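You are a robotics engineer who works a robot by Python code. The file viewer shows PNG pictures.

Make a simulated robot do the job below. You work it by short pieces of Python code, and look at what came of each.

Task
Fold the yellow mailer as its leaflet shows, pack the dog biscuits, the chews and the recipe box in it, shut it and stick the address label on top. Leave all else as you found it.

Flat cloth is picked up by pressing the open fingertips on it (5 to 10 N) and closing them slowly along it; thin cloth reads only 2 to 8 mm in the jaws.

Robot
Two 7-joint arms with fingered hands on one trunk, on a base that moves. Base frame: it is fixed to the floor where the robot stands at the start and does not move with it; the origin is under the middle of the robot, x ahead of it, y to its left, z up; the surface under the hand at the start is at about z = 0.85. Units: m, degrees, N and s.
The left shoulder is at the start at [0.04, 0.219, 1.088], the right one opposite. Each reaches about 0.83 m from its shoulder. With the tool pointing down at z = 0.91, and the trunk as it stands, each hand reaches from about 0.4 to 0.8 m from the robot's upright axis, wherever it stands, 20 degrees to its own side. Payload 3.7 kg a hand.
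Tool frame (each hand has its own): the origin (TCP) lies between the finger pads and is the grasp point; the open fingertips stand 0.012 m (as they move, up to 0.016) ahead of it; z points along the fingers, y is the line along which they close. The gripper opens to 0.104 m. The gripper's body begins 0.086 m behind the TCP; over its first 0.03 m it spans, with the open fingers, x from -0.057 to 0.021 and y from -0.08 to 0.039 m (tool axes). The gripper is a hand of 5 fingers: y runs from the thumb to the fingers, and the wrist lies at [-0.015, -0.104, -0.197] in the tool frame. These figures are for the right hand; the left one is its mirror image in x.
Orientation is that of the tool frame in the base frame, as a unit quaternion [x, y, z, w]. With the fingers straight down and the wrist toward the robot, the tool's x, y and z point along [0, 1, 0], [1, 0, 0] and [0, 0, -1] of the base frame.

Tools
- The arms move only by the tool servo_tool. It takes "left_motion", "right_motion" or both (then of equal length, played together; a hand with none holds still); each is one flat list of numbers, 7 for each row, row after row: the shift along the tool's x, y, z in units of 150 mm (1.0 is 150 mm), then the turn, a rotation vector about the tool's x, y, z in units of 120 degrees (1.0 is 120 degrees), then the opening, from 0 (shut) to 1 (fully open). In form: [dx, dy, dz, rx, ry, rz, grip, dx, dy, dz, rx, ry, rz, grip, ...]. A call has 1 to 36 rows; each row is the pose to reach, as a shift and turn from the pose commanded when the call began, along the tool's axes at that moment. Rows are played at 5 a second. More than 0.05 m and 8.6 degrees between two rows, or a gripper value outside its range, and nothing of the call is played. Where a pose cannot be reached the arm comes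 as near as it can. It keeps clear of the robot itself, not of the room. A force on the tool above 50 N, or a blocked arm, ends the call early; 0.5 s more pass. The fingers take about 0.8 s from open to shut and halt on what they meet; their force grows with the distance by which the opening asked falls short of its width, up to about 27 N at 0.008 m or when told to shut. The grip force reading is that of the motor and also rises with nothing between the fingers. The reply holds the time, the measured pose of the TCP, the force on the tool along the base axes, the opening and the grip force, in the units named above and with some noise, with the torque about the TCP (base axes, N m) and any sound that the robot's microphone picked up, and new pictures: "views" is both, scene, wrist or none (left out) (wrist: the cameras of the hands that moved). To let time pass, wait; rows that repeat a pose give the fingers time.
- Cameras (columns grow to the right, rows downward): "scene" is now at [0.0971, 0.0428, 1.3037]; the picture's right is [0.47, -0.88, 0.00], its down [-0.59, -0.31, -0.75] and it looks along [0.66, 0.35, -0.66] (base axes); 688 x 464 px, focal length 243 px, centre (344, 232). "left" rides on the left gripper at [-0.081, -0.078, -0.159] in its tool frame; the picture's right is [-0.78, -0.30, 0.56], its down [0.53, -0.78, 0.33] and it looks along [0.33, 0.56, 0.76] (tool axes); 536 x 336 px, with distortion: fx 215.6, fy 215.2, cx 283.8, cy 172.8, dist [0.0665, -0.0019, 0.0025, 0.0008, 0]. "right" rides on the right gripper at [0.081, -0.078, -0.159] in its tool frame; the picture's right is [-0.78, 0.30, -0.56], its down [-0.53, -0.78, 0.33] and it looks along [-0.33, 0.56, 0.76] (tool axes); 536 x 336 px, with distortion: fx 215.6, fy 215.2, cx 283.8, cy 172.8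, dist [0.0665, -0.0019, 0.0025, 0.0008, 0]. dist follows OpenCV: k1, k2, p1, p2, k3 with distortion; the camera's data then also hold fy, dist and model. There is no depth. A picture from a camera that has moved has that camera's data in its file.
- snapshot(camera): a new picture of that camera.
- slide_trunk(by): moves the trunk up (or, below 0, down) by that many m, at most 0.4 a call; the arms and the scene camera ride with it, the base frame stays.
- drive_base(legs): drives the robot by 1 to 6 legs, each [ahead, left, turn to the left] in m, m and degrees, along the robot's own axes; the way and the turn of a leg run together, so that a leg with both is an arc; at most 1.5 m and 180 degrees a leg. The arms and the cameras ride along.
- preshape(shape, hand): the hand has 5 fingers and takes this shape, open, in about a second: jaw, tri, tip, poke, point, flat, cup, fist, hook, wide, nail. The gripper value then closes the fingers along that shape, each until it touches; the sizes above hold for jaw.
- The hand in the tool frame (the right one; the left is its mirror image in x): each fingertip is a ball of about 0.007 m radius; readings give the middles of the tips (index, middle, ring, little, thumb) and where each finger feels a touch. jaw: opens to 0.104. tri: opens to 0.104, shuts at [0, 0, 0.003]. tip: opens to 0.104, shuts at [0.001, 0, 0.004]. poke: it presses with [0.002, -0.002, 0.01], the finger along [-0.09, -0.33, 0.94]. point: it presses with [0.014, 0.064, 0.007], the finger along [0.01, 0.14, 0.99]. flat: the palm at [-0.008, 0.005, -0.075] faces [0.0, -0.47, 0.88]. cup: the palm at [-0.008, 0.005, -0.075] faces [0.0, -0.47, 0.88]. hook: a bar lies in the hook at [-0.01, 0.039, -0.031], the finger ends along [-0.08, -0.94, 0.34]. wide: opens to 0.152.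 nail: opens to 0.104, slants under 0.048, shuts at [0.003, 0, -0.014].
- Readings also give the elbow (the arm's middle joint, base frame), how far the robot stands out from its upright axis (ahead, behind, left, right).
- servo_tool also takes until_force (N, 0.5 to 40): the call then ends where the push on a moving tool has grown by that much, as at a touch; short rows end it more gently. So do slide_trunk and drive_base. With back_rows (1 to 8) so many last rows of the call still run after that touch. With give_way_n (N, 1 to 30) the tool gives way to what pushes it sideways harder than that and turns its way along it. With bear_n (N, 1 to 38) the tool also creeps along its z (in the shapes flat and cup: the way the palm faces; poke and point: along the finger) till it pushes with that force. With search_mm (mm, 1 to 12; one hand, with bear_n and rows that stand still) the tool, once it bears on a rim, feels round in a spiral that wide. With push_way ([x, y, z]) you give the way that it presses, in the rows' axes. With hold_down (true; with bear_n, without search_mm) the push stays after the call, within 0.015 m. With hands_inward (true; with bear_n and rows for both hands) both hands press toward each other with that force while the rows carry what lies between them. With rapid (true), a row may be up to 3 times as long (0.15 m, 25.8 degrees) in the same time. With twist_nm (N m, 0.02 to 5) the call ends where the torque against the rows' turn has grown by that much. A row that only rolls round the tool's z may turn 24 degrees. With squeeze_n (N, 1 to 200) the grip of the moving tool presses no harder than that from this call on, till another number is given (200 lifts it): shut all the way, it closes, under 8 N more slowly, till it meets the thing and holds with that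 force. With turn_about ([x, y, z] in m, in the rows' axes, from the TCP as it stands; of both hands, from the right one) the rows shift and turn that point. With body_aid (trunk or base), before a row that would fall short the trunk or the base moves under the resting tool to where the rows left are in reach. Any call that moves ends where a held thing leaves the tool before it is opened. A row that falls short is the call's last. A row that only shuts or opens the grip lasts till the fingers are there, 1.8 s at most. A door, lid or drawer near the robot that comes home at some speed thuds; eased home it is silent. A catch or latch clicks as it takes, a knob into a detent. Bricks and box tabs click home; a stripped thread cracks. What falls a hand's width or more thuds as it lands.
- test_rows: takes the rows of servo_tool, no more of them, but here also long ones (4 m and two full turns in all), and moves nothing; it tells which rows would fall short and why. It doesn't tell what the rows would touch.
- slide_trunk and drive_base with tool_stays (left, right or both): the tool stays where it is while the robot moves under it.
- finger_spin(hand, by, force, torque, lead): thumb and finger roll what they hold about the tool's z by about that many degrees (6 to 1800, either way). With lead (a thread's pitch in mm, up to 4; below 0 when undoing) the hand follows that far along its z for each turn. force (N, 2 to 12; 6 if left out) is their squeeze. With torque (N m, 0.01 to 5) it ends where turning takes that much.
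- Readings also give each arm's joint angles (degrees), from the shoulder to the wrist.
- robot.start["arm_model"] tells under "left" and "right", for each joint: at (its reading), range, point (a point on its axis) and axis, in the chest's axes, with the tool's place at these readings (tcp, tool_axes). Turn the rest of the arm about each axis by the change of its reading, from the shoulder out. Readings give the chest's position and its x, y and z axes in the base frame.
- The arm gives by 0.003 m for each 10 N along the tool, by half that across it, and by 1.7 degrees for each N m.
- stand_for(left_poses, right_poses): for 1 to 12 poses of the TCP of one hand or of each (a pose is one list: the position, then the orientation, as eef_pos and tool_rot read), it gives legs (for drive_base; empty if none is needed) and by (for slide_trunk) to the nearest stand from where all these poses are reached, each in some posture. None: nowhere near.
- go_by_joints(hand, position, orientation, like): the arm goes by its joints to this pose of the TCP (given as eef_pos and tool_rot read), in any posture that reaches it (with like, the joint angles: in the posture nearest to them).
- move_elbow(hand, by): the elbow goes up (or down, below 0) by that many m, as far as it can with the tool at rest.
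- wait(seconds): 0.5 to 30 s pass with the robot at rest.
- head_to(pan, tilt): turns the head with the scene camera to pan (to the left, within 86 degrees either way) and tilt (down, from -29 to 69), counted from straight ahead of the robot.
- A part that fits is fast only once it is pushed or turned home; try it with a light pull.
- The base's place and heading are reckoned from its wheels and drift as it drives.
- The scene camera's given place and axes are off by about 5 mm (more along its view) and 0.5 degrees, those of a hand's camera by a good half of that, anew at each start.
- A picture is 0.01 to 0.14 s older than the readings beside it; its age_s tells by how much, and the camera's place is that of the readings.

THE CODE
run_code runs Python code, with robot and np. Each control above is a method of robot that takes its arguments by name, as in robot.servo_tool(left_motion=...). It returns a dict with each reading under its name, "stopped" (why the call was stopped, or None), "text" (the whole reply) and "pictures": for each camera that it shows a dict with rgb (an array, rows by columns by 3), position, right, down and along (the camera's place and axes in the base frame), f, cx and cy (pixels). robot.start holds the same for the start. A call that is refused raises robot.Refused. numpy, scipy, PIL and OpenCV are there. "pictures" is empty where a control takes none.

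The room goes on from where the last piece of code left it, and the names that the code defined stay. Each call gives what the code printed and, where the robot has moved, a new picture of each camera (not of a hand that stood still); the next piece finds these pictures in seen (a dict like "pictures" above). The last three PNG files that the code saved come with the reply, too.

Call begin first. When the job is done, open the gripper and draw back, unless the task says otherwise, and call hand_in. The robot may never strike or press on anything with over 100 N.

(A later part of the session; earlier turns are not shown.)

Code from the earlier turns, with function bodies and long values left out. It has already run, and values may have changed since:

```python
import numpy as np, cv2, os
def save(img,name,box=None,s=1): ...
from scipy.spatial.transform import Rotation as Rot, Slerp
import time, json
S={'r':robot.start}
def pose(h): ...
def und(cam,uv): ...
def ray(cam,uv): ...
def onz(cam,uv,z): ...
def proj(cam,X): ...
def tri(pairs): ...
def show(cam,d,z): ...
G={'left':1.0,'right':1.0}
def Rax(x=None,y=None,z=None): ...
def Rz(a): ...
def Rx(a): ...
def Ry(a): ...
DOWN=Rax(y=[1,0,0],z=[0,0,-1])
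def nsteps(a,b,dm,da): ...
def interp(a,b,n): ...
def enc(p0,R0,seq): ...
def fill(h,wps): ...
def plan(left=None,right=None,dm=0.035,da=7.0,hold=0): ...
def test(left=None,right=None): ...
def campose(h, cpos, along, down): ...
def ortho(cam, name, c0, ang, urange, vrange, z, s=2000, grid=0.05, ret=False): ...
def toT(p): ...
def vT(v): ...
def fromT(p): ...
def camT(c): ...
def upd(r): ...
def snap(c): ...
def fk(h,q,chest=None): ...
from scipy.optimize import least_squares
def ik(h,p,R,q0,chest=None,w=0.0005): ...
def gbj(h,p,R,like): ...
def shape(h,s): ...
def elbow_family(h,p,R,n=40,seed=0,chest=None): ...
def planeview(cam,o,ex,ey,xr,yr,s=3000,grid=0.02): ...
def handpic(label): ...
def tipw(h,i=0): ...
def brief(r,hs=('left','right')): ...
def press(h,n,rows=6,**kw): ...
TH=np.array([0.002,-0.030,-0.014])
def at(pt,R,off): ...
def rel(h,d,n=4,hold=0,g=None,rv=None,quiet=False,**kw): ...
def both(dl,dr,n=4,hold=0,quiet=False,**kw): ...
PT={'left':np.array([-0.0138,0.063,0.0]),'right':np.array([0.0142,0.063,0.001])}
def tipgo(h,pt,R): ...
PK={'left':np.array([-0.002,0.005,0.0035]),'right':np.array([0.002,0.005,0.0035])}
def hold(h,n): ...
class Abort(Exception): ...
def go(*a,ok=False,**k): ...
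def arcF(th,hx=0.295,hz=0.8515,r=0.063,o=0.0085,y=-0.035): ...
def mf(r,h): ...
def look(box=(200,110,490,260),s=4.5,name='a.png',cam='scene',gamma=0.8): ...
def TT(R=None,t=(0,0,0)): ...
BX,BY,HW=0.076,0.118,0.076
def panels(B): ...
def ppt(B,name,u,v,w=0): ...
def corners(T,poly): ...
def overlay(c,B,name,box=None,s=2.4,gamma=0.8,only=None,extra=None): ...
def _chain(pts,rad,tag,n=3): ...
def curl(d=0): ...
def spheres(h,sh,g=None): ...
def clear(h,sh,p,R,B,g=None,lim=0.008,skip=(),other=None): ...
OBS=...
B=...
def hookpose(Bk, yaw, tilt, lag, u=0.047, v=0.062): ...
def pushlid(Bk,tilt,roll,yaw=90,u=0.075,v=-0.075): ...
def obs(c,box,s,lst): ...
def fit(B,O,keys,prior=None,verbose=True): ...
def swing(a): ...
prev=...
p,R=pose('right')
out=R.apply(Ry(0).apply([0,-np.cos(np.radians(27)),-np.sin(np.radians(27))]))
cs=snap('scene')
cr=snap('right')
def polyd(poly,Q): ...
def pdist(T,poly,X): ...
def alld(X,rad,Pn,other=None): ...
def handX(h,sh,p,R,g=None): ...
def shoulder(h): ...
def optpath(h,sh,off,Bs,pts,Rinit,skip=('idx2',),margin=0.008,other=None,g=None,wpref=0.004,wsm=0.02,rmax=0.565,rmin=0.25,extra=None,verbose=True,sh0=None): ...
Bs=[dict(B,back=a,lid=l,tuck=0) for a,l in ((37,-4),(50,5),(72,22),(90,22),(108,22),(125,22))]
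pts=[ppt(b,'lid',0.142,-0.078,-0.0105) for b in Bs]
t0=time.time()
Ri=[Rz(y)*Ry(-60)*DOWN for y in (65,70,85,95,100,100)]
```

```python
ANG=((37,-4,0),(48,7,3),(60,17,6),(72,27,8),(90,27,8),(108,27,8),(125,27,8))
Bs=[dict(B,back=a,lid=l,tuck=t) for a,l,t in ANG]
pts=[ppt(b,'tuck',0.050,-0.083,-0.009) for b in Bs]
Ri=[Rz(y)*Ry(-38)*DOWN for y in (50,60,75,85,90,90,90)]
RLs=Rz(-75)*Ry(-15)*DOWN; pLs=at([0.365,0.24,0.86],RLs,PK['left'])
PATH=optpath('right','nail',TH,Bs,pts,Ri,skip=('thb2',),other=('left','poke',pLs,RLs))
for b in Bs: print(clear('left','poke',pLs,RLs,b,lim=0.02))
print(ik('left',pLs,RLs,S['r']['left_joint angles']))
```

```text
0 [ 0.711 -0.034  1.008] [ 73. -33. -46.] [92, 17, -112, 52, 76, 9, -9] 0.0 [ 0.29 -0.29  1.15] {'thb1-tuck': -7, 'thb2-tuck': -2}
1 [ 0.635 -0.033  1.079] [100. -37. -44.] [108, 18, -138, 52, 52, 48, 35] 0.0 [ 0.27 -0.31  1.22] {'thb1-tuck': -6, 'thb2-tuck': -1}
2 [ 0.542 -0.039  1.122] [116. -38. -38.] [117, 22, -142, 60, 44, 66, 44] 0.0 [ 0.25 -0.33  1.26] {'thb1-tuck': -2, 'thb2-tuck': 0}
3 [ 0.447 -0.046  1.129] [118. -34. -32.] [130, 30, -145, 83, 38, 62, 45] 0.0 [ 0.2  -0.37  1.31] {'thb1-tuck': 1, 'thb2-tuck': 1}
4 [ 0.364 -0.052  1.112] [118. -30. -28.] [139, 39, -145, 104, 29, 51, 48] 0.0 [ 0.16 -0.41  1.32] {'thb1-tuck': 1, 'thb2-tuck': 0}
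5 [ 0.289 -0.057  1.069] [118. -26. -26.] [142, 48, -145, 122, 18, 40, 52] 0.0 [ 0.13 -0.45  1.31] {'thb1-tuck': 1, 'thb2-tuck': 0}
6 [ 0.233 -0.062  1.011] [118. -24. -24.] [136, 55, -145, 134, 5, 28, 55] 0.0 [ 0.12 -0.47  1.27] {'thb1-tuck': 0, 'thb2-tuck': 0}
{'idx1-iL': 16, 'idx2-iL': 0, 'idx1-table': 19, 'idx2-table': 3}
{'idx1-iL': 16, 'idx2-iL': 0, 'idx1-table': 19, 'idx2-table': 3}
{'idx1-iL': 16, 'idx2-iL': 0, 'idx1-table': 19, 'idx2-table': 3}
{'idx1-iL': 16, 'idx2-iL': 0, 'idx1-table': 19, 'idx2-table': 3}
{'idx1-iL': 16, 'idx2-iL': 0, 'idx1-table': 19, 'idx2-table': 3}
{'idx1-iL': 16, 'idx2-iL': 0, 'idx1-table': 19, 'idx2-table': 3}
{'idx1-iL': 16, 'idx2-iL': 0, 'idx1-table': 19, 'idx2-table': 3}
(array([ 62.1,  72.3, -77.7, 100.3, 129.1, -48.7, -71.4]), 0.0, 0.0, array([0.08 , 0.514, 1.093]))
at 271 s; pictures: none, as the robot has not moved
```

```python
pts=[ppt(b,'tuck',0.032,-0.072,-0.0105) for b in Bs]
Ri=[Rz(y)*Ry(-65)*DOWN for y in (80,85,90,95,100,100,100)]
sh0=shoulder('right')+[0.08,0,0]
PATH=optpath('right','point',PT['right'],Bs,pts,Ri,skip=('idx2','idx1'),other=('left','poke',pLs,RLs),sh0=sh0,wpref=0.01)
```

```text
0 [ 0.688 -0.101  0.951] [ 90. -42. -30.] [60, 28, -49, 52, 134, -53, -104] 0.0 [ 0.32 -0.35  1.01] {'thb2-lid': 4, 'idx1-tuck': -2, 'idx2-tuck': -7, 'thb2-tuck': -1}
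1 [ 0.638 -0.095  1.006] [ 97. -51. -21.] [63, 29, -47, 52, 141, -68, -96] 0.0 [ 0.32 -0.36  1.02] {'idx1-tuck': -7, 'idx2-tuck': -7, 'thb2-tuck': 2}
2 [ 0.565 -0.091  1.04 ] [102. -59. -11.] [60, 32, -46, 61, 150, -76, -88] 0.0 [ 0.3  -0.38  1.02] {'idx0-tuck': 2, 'idx1-tuck': -3, 'idx2-tuck': 0}
3 [ 0.482 -0.098  1.053] [103. -57.  -8.] [53, 44, -44, 85, 152, -69, -81] 0.0 [ 0.26 -0.43  1.01] {'idx2-tuck': 3, 'thb2-tuck': 4}
4 [ 0.404 -0.106  1.043] [103. -55.  -6.] [44, 56, -43, 104, 154, -63, -81] 0.0 [ 0.2  -0.48  1.02] {'idx2-tuck': 3, 'thb2-tuck': 4}
5 [ 0.333 -0.115  1.009] [102. -52.  -6.] [32, 68, -41, 118, 157, -56, -89] 0.0 [ 0.14 -0.51  1.04] {'idx2-tuck': 3, 'thb2-tuck': 4}
6 [ 0.279 -0.122  0.959] [ 99. -49.  -6.] [19, 79, -43, 128, 162, -49, -105] 0.0 [ 0.1  -0.53  1.08] {'idx2-tuck': 3}
at 271 s; pictures: none, as the robot has not moved
```

```python
r=rel('left',[0,0.0,0.02],n=3,quiet=True)
r=go(left=[([0.375,0.04,0.98],None),([0.33,0.25,0.99],RLs)],dm=0.025)
upd(robot.preshape(shape='point',hand='right')); G['right']=0
r=upd(robot.drive_base(legs=[[0.08,0,0]])); brief(r); print(toT(r['robot x, y, heading'][:2]+[0]),r['robot x, y, heading'])
r=go(left=[(pLs+[0,0,0.06],RLs),(pLs+[0,0,0.012],RLs)],dm=0.025)
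r=rel('left',[0,0,-0.022],n=8,until_force=3); print(tipw('left')); assert r['stopped']
r=hold('left',22)
p,R=PATH[0]
r=go(right=[(p+[-0.03,-0.11,0.04],R)],dm=0.025,da=6)
cs=snap('scene');cr=snap('right')
overlay(cs,B,'a.png',(150,80,540,370),3.4);overlay(cr,B,'c.png')
```

```text
L p=[0.3332 0.2508 0.9911] F=[ 0.3 -0.7 -1.5] w=0.0 gf=0.1 q=[76, 81, -72, 112, 130, -60, -54] el=[0.05 0.53 1.13]
  off left [0.0032 0.0008 0.0011] 0.3
 L p=[0.4115 0.2506 0.9898] F=[-0.  -0.1  0.7] w=0.0 gf=0.2 q=[76, 81, -72, 112, 130, -60, -54] el=[0.12 0.53 1.13]
 R p=[ 0.5527 -0.2694  1.048 ] F=[ 0.3 -0.2 -1.1] w=0.0 gf=0.0 q=[84, 74, -74, 100, 115, -42, -27] el=[ 0.17 -0.51  1.13]
[ 0.0185 -0.0001  0.    ] [0.1437, -0.1063, 10.7]
 L p=[0.3657 0.247  0.8746] F=[-0.1  0.2 -0.1] w=0.0 gf=0.0 q=[61, 86, -80, 118, 129, -43, -70] el=[0.1  0.54 1.12]
 L p=[0.3665 0.2468 0.8622] F=[0.7 1.3 0.2] w=0.0 gf=0.1 q=[60, 85, -81, 118, 129, -42, -72] el=[0.1  0.53 1.12]
  >> left_touch: [[-0.005, 0.004, 0.0108], -, -, -, -]
  STOP stopped in row 7 (left hand): the force on the tool changed by as much as was asked; the commanded pose now lies on the row's line, as far along as th
[0.3636 0.2464 0.8598]
 L p=[0.3664 0.2447 0.8606] F=[-1.6  1.4 21.3] w=0.0 gf=0.0 q=[59, 85, -81, 117, 130, -41, -73] el=[0.1  0.53 1.12]
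  >> left_mean force: [-1.38, 0.63, 17.85] | left_still pressing with: 22 | left_touch: [[-0.0051, 0.0031, 0.0095], -, -, -, -] | right_mean force: [0.01, 0.12, 0.02]
 R p=[ 0.6586 -0.2077  0.9911] F=[ 0.2  1.3 -0.2] w=0.0 gf=0.1 q=[63, 43, -52, 57, 144, -60, -103] el=[ 0.28 -0.42  1.04]
  >> left_still pressing with: 22 | left_touch: [[-0.0043, 0.0028, 0.0111], -, -, -, -]
  off right [0.0006 0.003  0.0004] 0.2
at 288 s; pictures: scene, right, left, a.png, c.png
```

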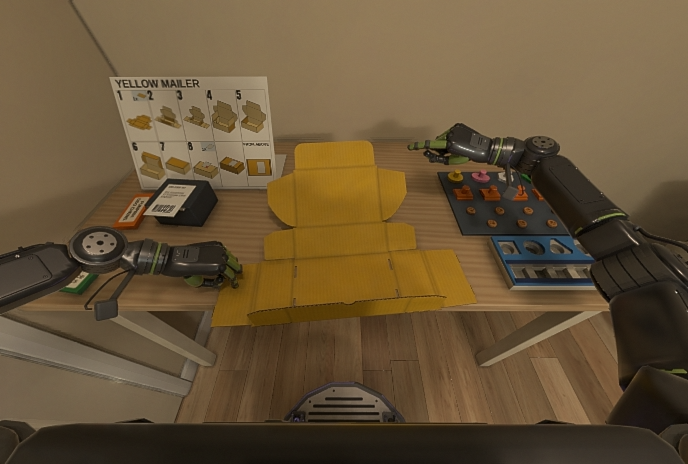

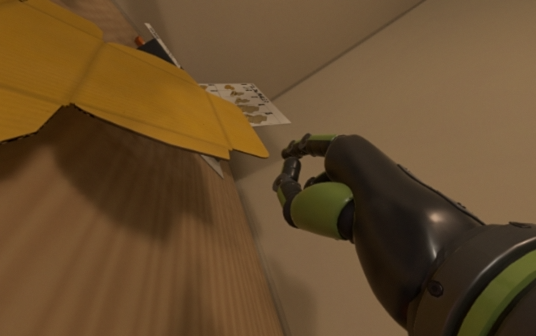

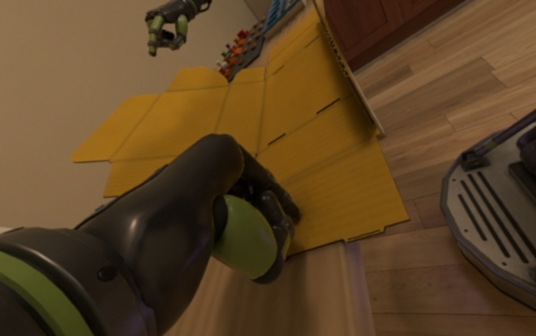

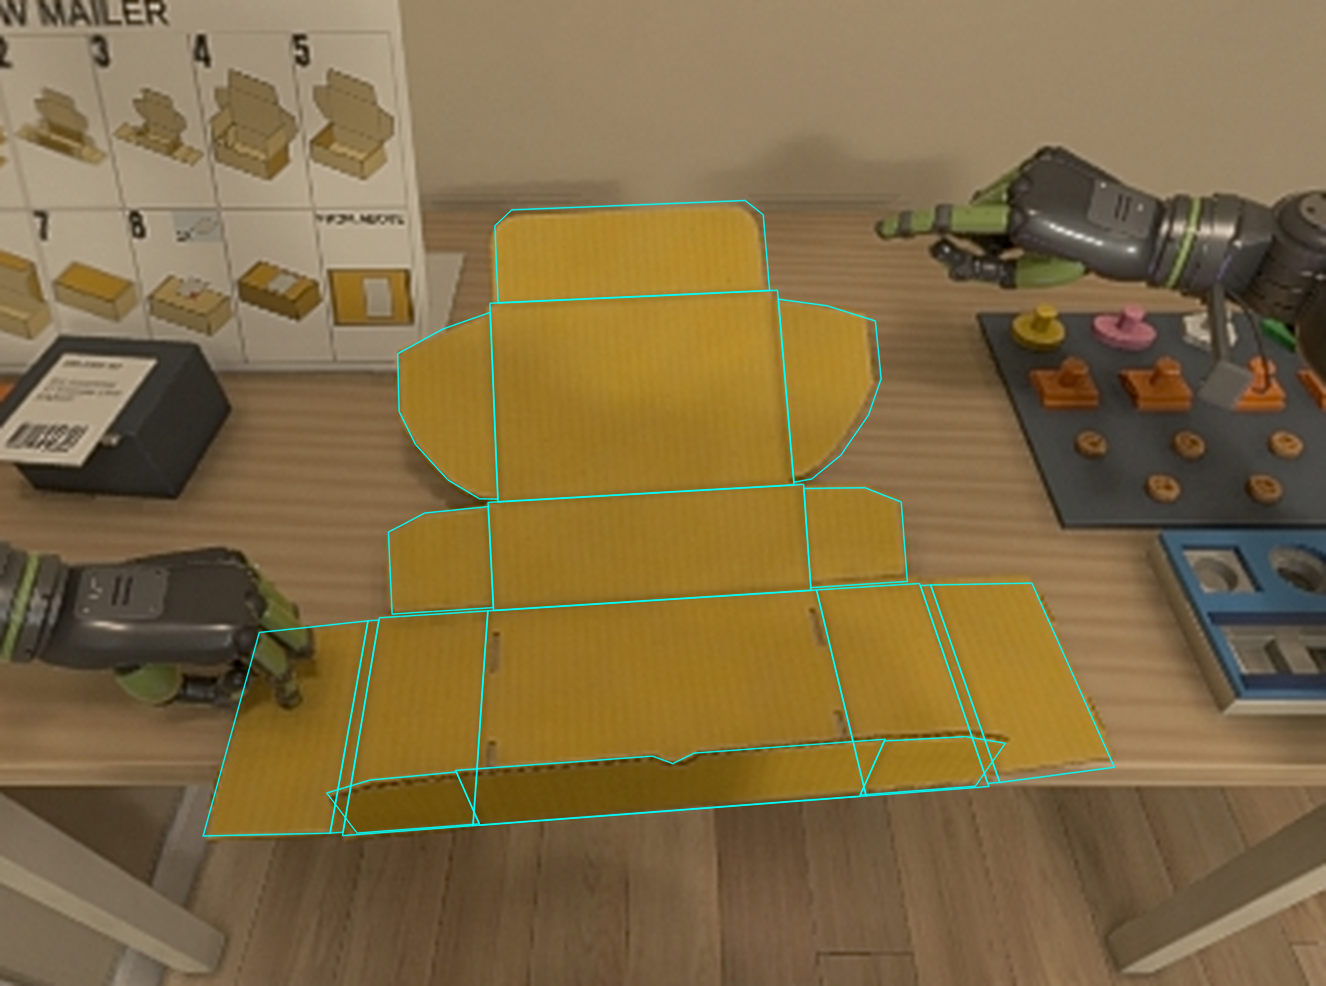

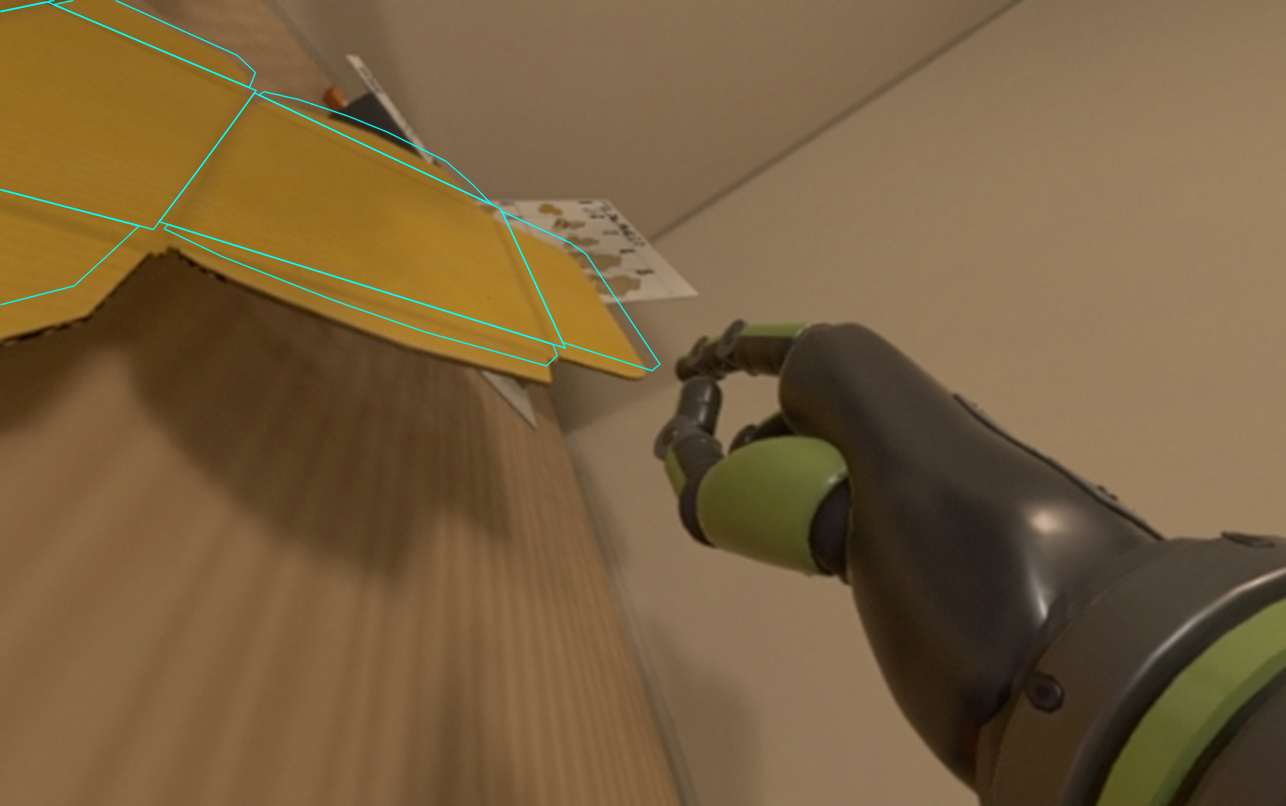

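```python
p,R=PATH[0]; n0=panels(Bs[0])['tuck'][0][:3,2]; pin=p-0.022*n0
q=S['r']['right_joint angles']
for pp in (pin+[0,-0.07,0],pin): print(ik('right',pp,R,q),clear('right','point',pp,R,dict(B,back=35)))
r=go(right=[(pin+[0,-0.07,0],R),(pin,R)],dm=0.012,hold=1)
r=go(right=[PATH[0],PATH[1]],dm=0.01,da=3,hold=2); print(mf(r,'right'))
assert r.get('right_touch')
r=go(right=[PATH[2],PATH[3]],dm=0.012,da=3,hold=2); print(mf(r,'right'))
cs=snap('scene');cr=snap('right');cl=snap('left')
overlay(cs,Bs[3],'a.png',(150,40,540,370),3.0);overlay(cl,Bs[3],'c.png')
```

```text
(array([  64.8,   28.4,  -52.6,   35.7,  142.7,  -64.7, -114. ]), 0.0, 0.0, array([ 0.323, -0.358,  1.027])) {}
(array([  63.1,   25.4,  -54.3,   44.6,  140.8,  -54.3, -110.2]), 0.0, 0.0, array([ 0.325, -0.342,  1.015])) {'idx0-tuck': 0, 'idx1-tuck': -9, 'idx2-tuck': 2}
 R p=[ 0.6996 -0.1014  0.9328] F=[ 0.4 -0.9 -1.4] w=0.0 gf=0.0 q=[61, 24, -47, 45, 134, -56, -108] el=[ 0.32 -0.34  1.  ]
  >> left_still pressing with: 22 | left_touch: [[-0.0058, -0.0015, 0.0112], -, -, -, -]
 R p=[ 0.6388 -0.0972  1.0058] F=[ 0.2 -0.4  0.2] w=0.0 gf=0.0 q=[63, 29, -47, 53, 141, -68, -96] el=[ 0.32 -0.36  1.02]
  >> left_mean force: [0.43, -5.38, 22.48] | left_still pressing with: 22 | left_touch: [[-0.0058, -0.0015, 0.009], -, -, -, -] | right_mean force: [0.45, -0.23, -0.26] | right_touch: [[0.0192, 0.0608, -0.0293], -, -, -, -]
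[ 0.4  -0.31 -0.26]
 R p=[ 0.4804 -0.095   1.0528] F=[-0.   1.   0.6] w=0.0 gf=0.0 q=[48, 41, -35, 86, 144, -72, -75] el=[ 0.25 -0.42  0.99]
  >> left_mean force: [-5.71, 6.87, 22.11] | left_still pressing with: 22 | left_touch: [[-0.0042, 0.0049, 0.0112], -, -, -, -] | right_mean force: [0.81, -0.41, -0.03] | right_touch: [[0.0202, 0.0656, 0.0019], -, -, -, -]
  off right [-0.0011  0.0032 -0.0004] 0.4
[ 0.72 -0.55 -0.03]
at 299 s; pictures: scene, right, a.png, c.png
```

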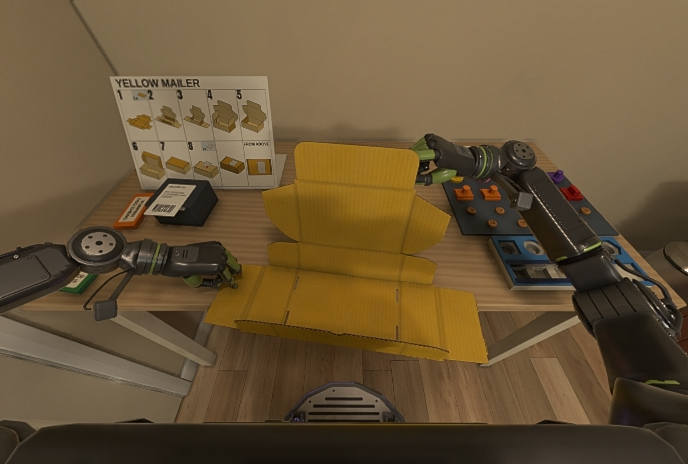

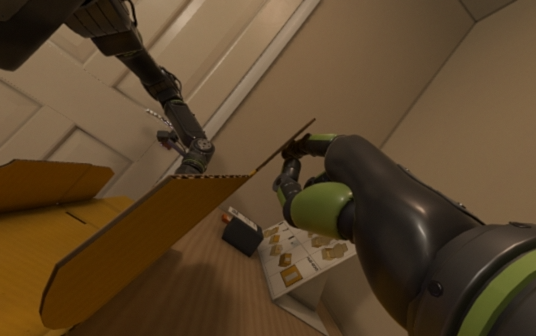

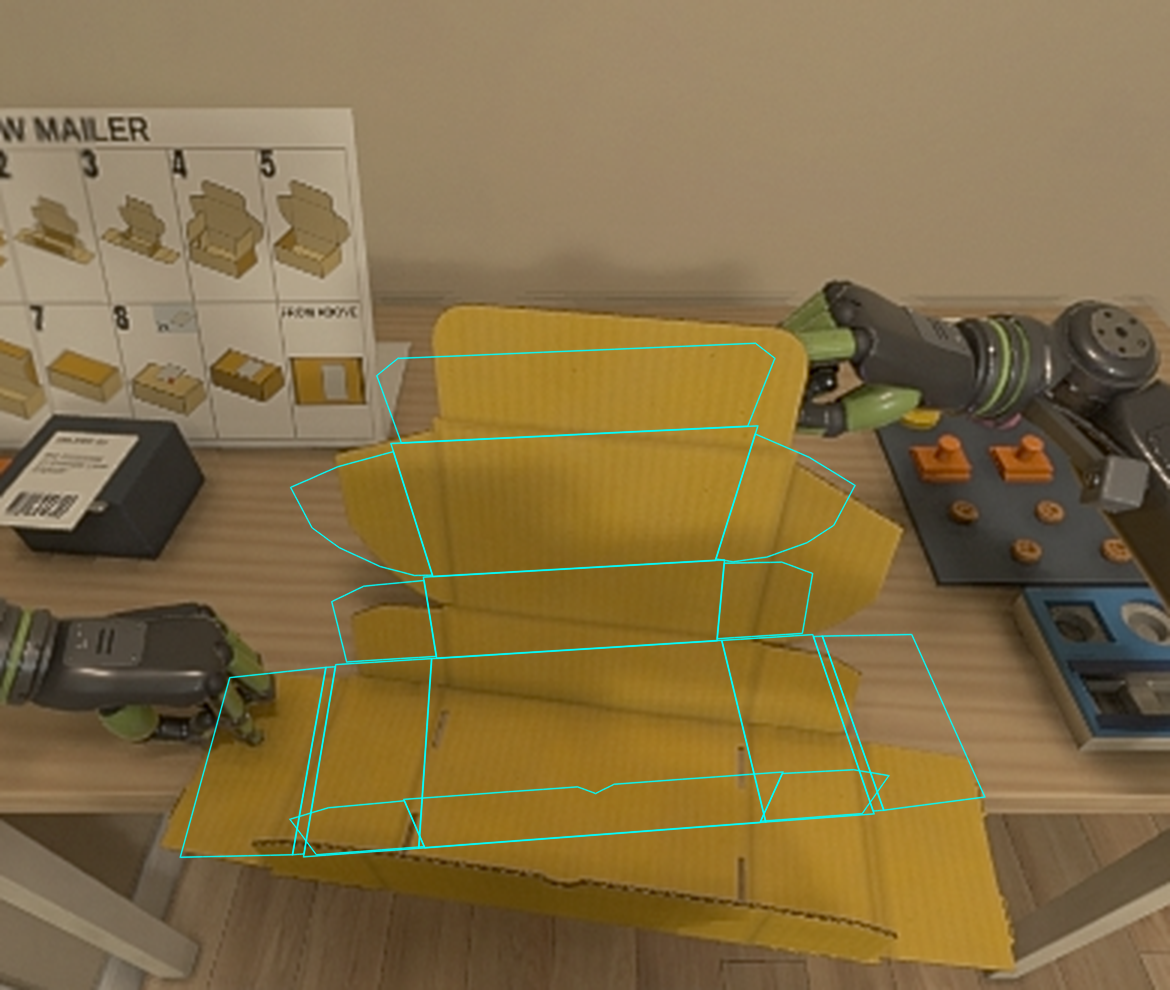

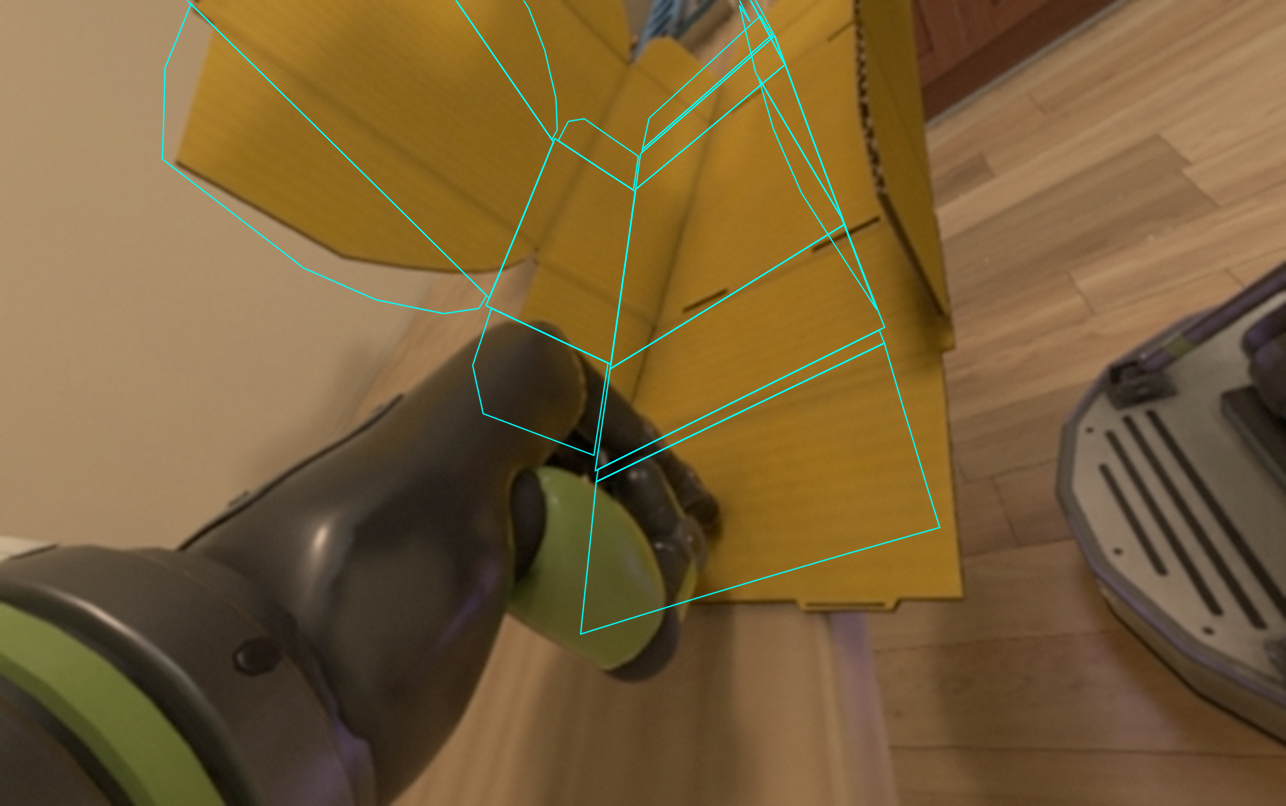

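```python
sh=np.array([0,-0.015,0])
r=go(right=[(PATH[2][0]+sh+[0,0,-0.008],PATH[2][1])],dm=0.012,da=3,hold=2); print(mf(r,'right'))
if r.get('right_touch'):
    r=go(right=[(PATH[1][0]+sh+[-0.01,0,-0.02],PATH[1][1])],dm=0.012,da=3,hold=2); print(mf(r,'right'))
cs=look((150,60,540,390),3.0,'a.png');cr=look(None,2.4,'b.png','right')
```

```text
R p=[ 0.5662 -0.1064  1.0331] F=[ 1.1  0.7 -1. ] w=0.0 gf=0.0 q=[57, 30, -36, 59, 142, -82, -85] el=[ 0.3  -0.37  1.  ]
  >> left_mean force: [-4.72, 5.43, 23.28] | left_still pressing with: 22 | left_touch: [[-0.0044, 0.0044, 0.0101], -, -, -, -] | right_mean force: [0.76, 0.15, -0.23]
[ 0.77  0.01 -0.23]
at 302 s; pictures: scene, right, a.png, b.png
```

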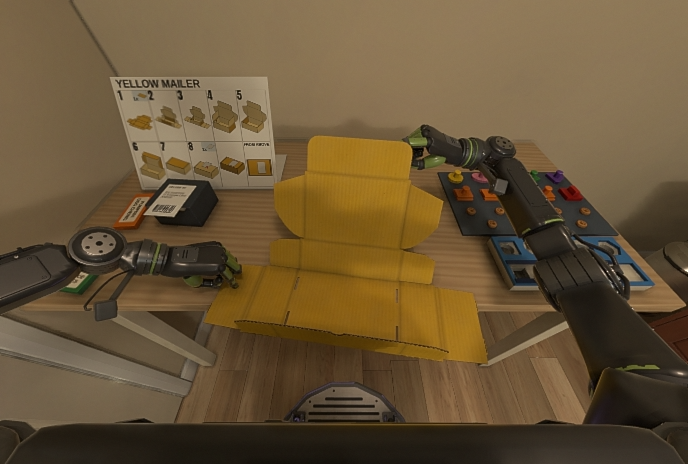

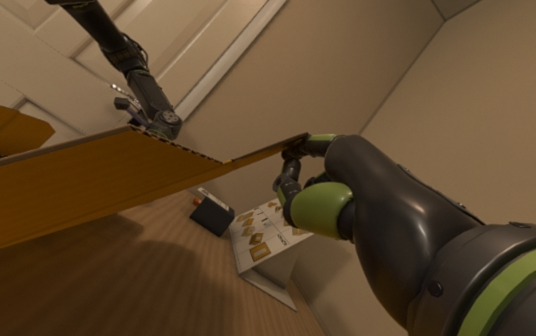

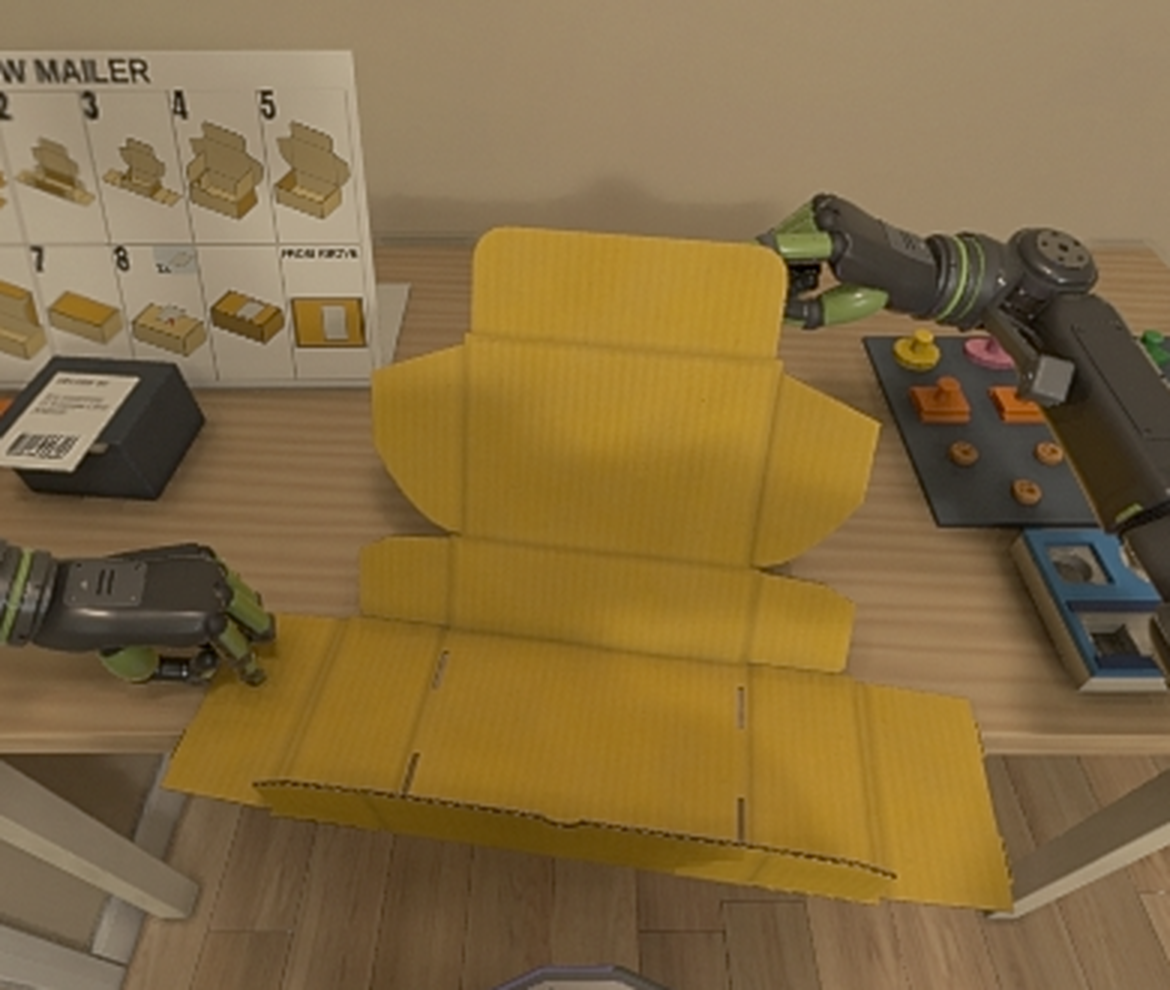

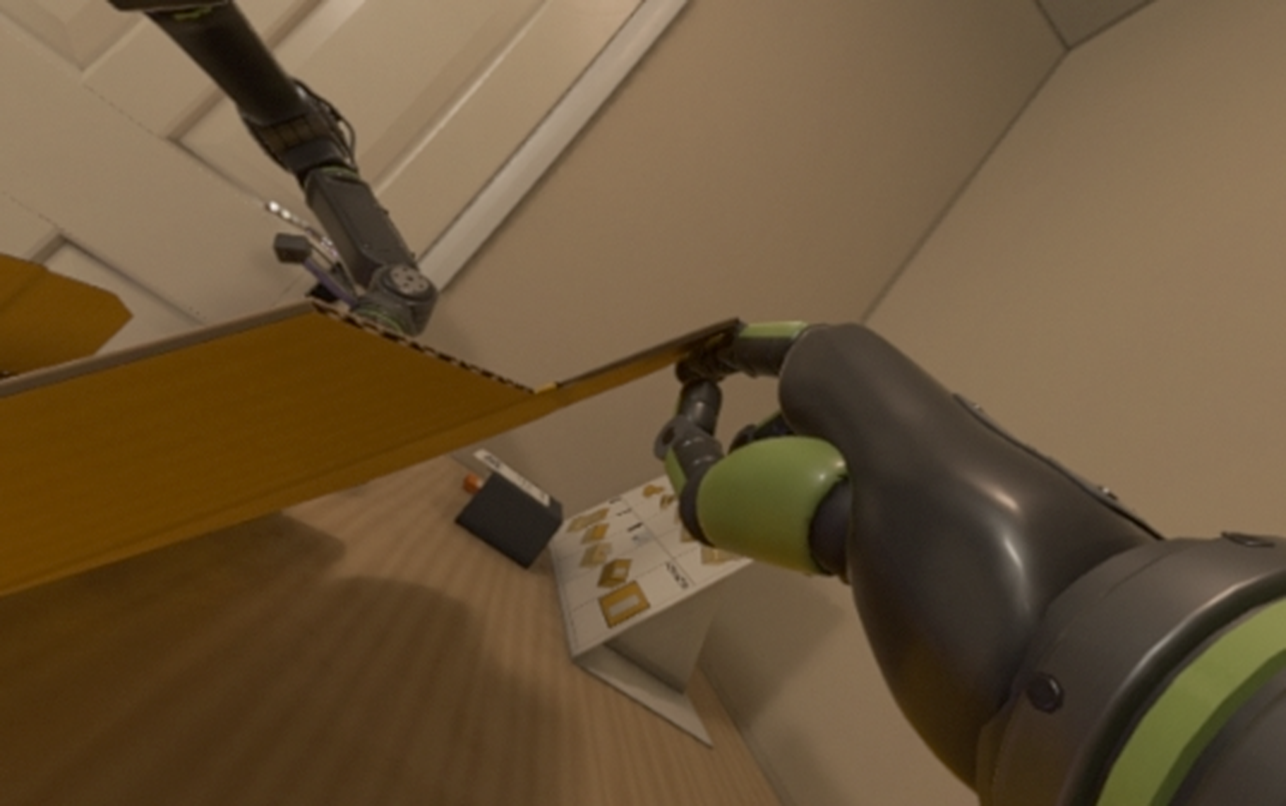

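```python
p,R=pose('right')
r=go(right=[(p+[0.025,-0.005,-0.02],R),(p+[0.025,-0.12,-0.01],R),([0.55,-0.29,1.05],Rz(60)*Ry(-35)*DOWN)],dm=0.015)
r=rel('left',[0,0,0.012],n=6,hold=2)
cs=snap('scene');cr=snap('right');cl=snap('left')
B.update(x=0.322,y=0.003,yaw=-9,back=45,lid=-3,dR=20)
overlay(cs,B,'a.png',(150,60,540,390),3.0);overlay(cr,B,'c.png')
```

```text
R p=[ 0.5506 -0.2915  1.0499] F=[1.3 0.4 0. ] w=0.0 gf=0.0 q=[51, 64, -32, 85, 127, -62, -56] el=[ 0.19 -0.5   1.06]
  >> left_still pressing with: 22 | left_touch: [[-0.0044, 0.0026, 0.01], -, -, -, -]
 L p=[0.3669 0.2452 0.8618] F=[ 0.6  0.4 -0.2] w=0.0 gf=0.2 q=[59, 85, -80, 118, 129, -41, -72] el=[0.1  0.53 1.12]
  >> left_mean force: [0.09, 0.06, -0.05] | right_mean force: [-0.02, 0.35, 0.25]
at 309 s; pictures: scene, right, a.png, c.png
```

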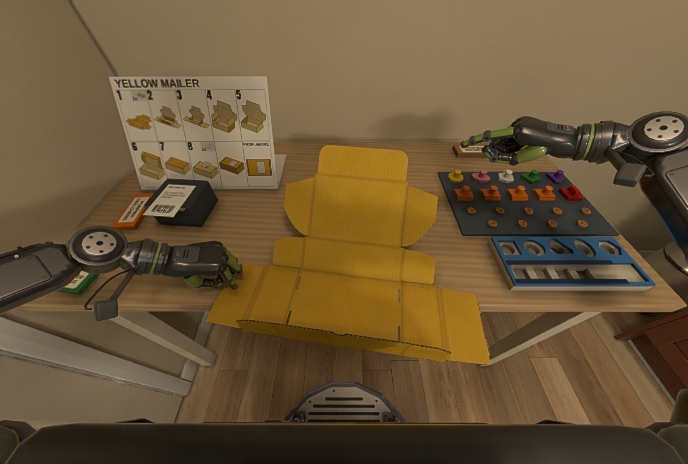

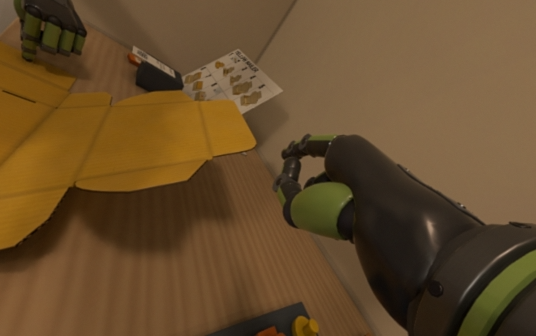

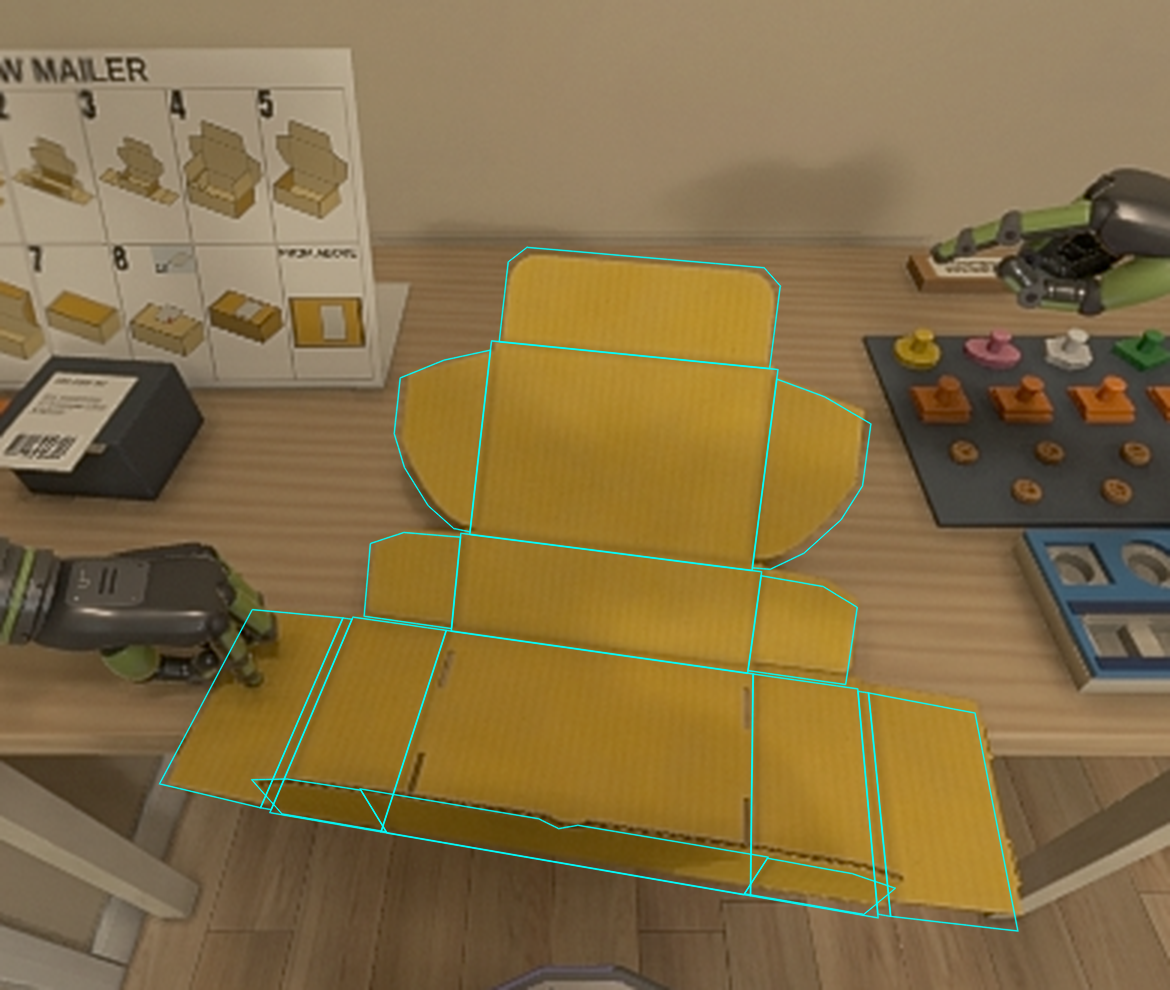

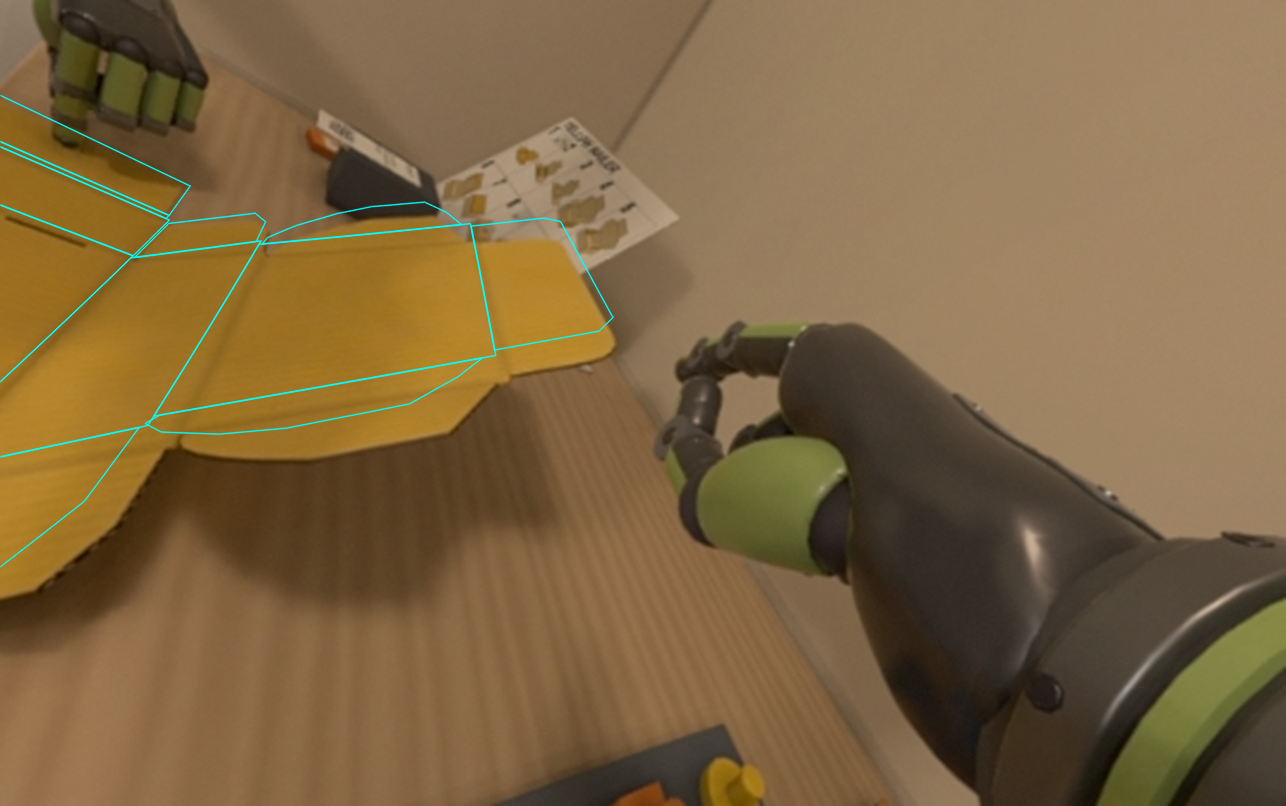

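```python
B.update(x=0.325,y=0.002,yaw=-8,back=39,lid=-3)
r=rel('left',[0,0.01,0.12],n=5)
upd(robot.preshape(shape='point',hand='left')); G['left']=0
PT={'left':np.array([-0.014,0.064,0.0]),'right':np.array([0.014,0.064,0.0])}
RL=Rz(-60)*DOWN;RR=Rz(60)*DOWN
tl=ppt(B,'base',BX-0.016,0.07,0.012);tr=ppt(B,'base',BX-0.016,-0.08,0.012)
print(tl,tr,clear('left','point',*tipgo('left',tl,RL),B),clear('right','point',*tipgo('right',tr,RR),B))
test(left=[tipgo('left',tl+[0,0.03,0.12],RL),tipgo('left',tl,RL)],right=[tipgo('right',[0.42,-0.2,1.03],RR),tipgo('right',tr,RR)])
r=go(right=[tipgo('right',[0.42,-0.22,1.04],RR)])
r=go(left=[tipgo('left',tl+[0,0.03,0.11],RL),tipgo('left',tl+[0,0,0.02],RL)],right=[tipgo('right',tr+[0,-0.03,0.13],RR),tipgo('right',tr+[0,0,0.02],RR)],dm=0.025)
r=go(left=[tipgo('left',tl+[0,0,-0.003],RL)],right=[tipgo('right',tr+[0,0,-0.003],RR)],dm=0.006,hold=2); print(tipw('left'),tipw('right'))
```

```text
L p=[0.3661 0.2556 0.9839] F=[-0.2  0.2 -0.5] w=0.0 gf=0.1 q=[69, 90, -67, 121, 132, -57, -57] el=[0.08 0.54 1.14]
[0.3942 0.063  0.8635] [ 0.3733 -0.0856  0.8635] {'idx2-base': 4, 'idx2-table': 7} {'idx2-base': 4, 'idx2-table': 7}
every row is in reach
left fingertips at the last pose, as now bent (base frame): [[0.504, 0.023, 0.865], [0.473, 0.095, 0.918], [0.482, 0.106, 0.92], [0.492, 0.116, 0.924], [0.478, 0.045, 0.891]]
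right fingertips at the last pose, as now bent (base frame): [[0.507, -0.125, 0.865], [0.506, -0.198, 0.922], [0.519, -0.205, 0.927], [0.531, -0.209, 0.932], [0.493, -0.153, 0.892]]
 R p=[ 0.3997 -0.28    1.0408] F=[ 0.1 -0.1 -0.3] w=0.0 gf=0.1 q=[61, 77, -37, 117, 109, -80, -20] el=[ 0.14 -0.53  1.11]
 L p=[0.3764 0.1242 0.884 ] F=[-0.2 -0.3 -0.5] w=0.0962 gf=0.0 q=[70, 62, -80, 133, 70, -54, 12] el=[0.22 0.49 1.08]
 R p=[ 0.3533 -0.1485  0.8844] F=[ 0.5  0.3 -0.7] w=0.0 gf=0.0 q=[46, 66, -55, 137, 72, -61, 5] el=[ 0.17 -0.5   1.05]
 L p=[0.3735 0.125  0.8602] F=[0.2 0.2 0.6] w=0.0962 gf=0.1 q=[67, 62, -82, 132, 66, -52, 12] el=[0.22 0.49 1.07]
 R p=[ 0.3522 -0.1476  0.8601] F=[-0.3 -0.3  0.4] w=0.0 gf=0.1 q=[43, 65, -57, 136, 67, -59, 5] el=[ 0.17 -0.5   1.04]
  >> left_mean force: [-0.44, -0.29, -0.33] | right_mean force: [0.05, 0.13, 0.22]
[0.393  0.0636 0.859 ] [ 0.3716 -0.0874  0.8593]
at 318 s; pictures: scene, right, left
```

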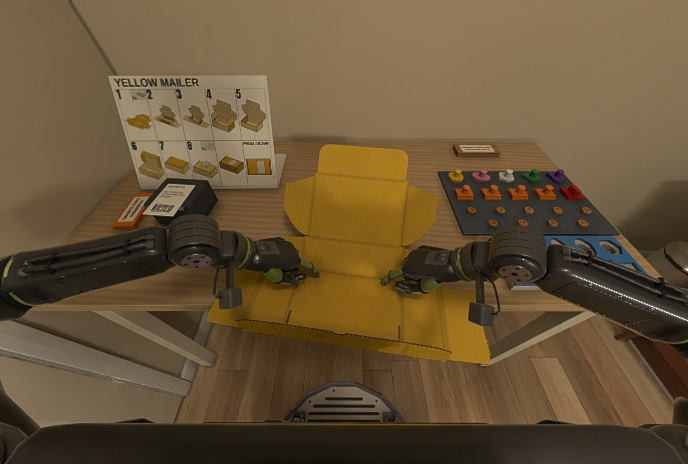

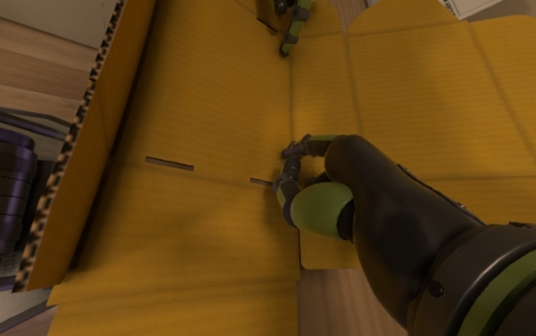

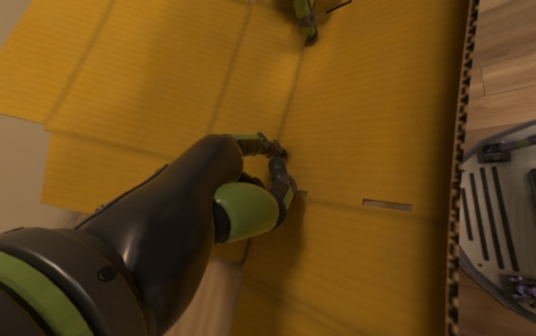

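```python
r=go(left=[tipgo('left',[0.461,0.066,0.862],RL)],right=[tipgo('right',[0.461,-0.084,0.862],RR)],dm=0.005,hold=2); print(tipw('left'),tipw('right'))
cs=snap('scene');cr=snap('right');cl=snap('left')
B.update(x=0.385,y=0.0,yaw=0)
overlay(cs,B,'a.png',(150,60,540,390),3.0);overlay(cr,B,'c.png')
```

```text
L p=[0.4416 0.1307 0.8614] F=[-0.9  0.2 -0.5] w=0.0962 gf=0.1 q=[69, 56, -80, 118, 76, -51, 1] el=[0.24 0.47 1.07]
 R p=[ 0.4427 -0.1469  0.8617] F=[-1.2  0.4  0.8] w=0.0 gf=0.1 q=[50, 55, -56, 118, 75, -62, -7] el=[ 0.21 -0.47  1.02]
  >> left_mean force: [-0.11, 0.26, 0.12] | right_mean force: [-0.51, 0.14, 0.4] | right_touch: [[0.0115, 0.0705, 0.0047], -, -, -, -]
[0.4616 0.0693 0.8608] [ 0.4619 -0.0857  0.863 ]
at 322 s; pictures: scene, right, left, a.png, c.png
```

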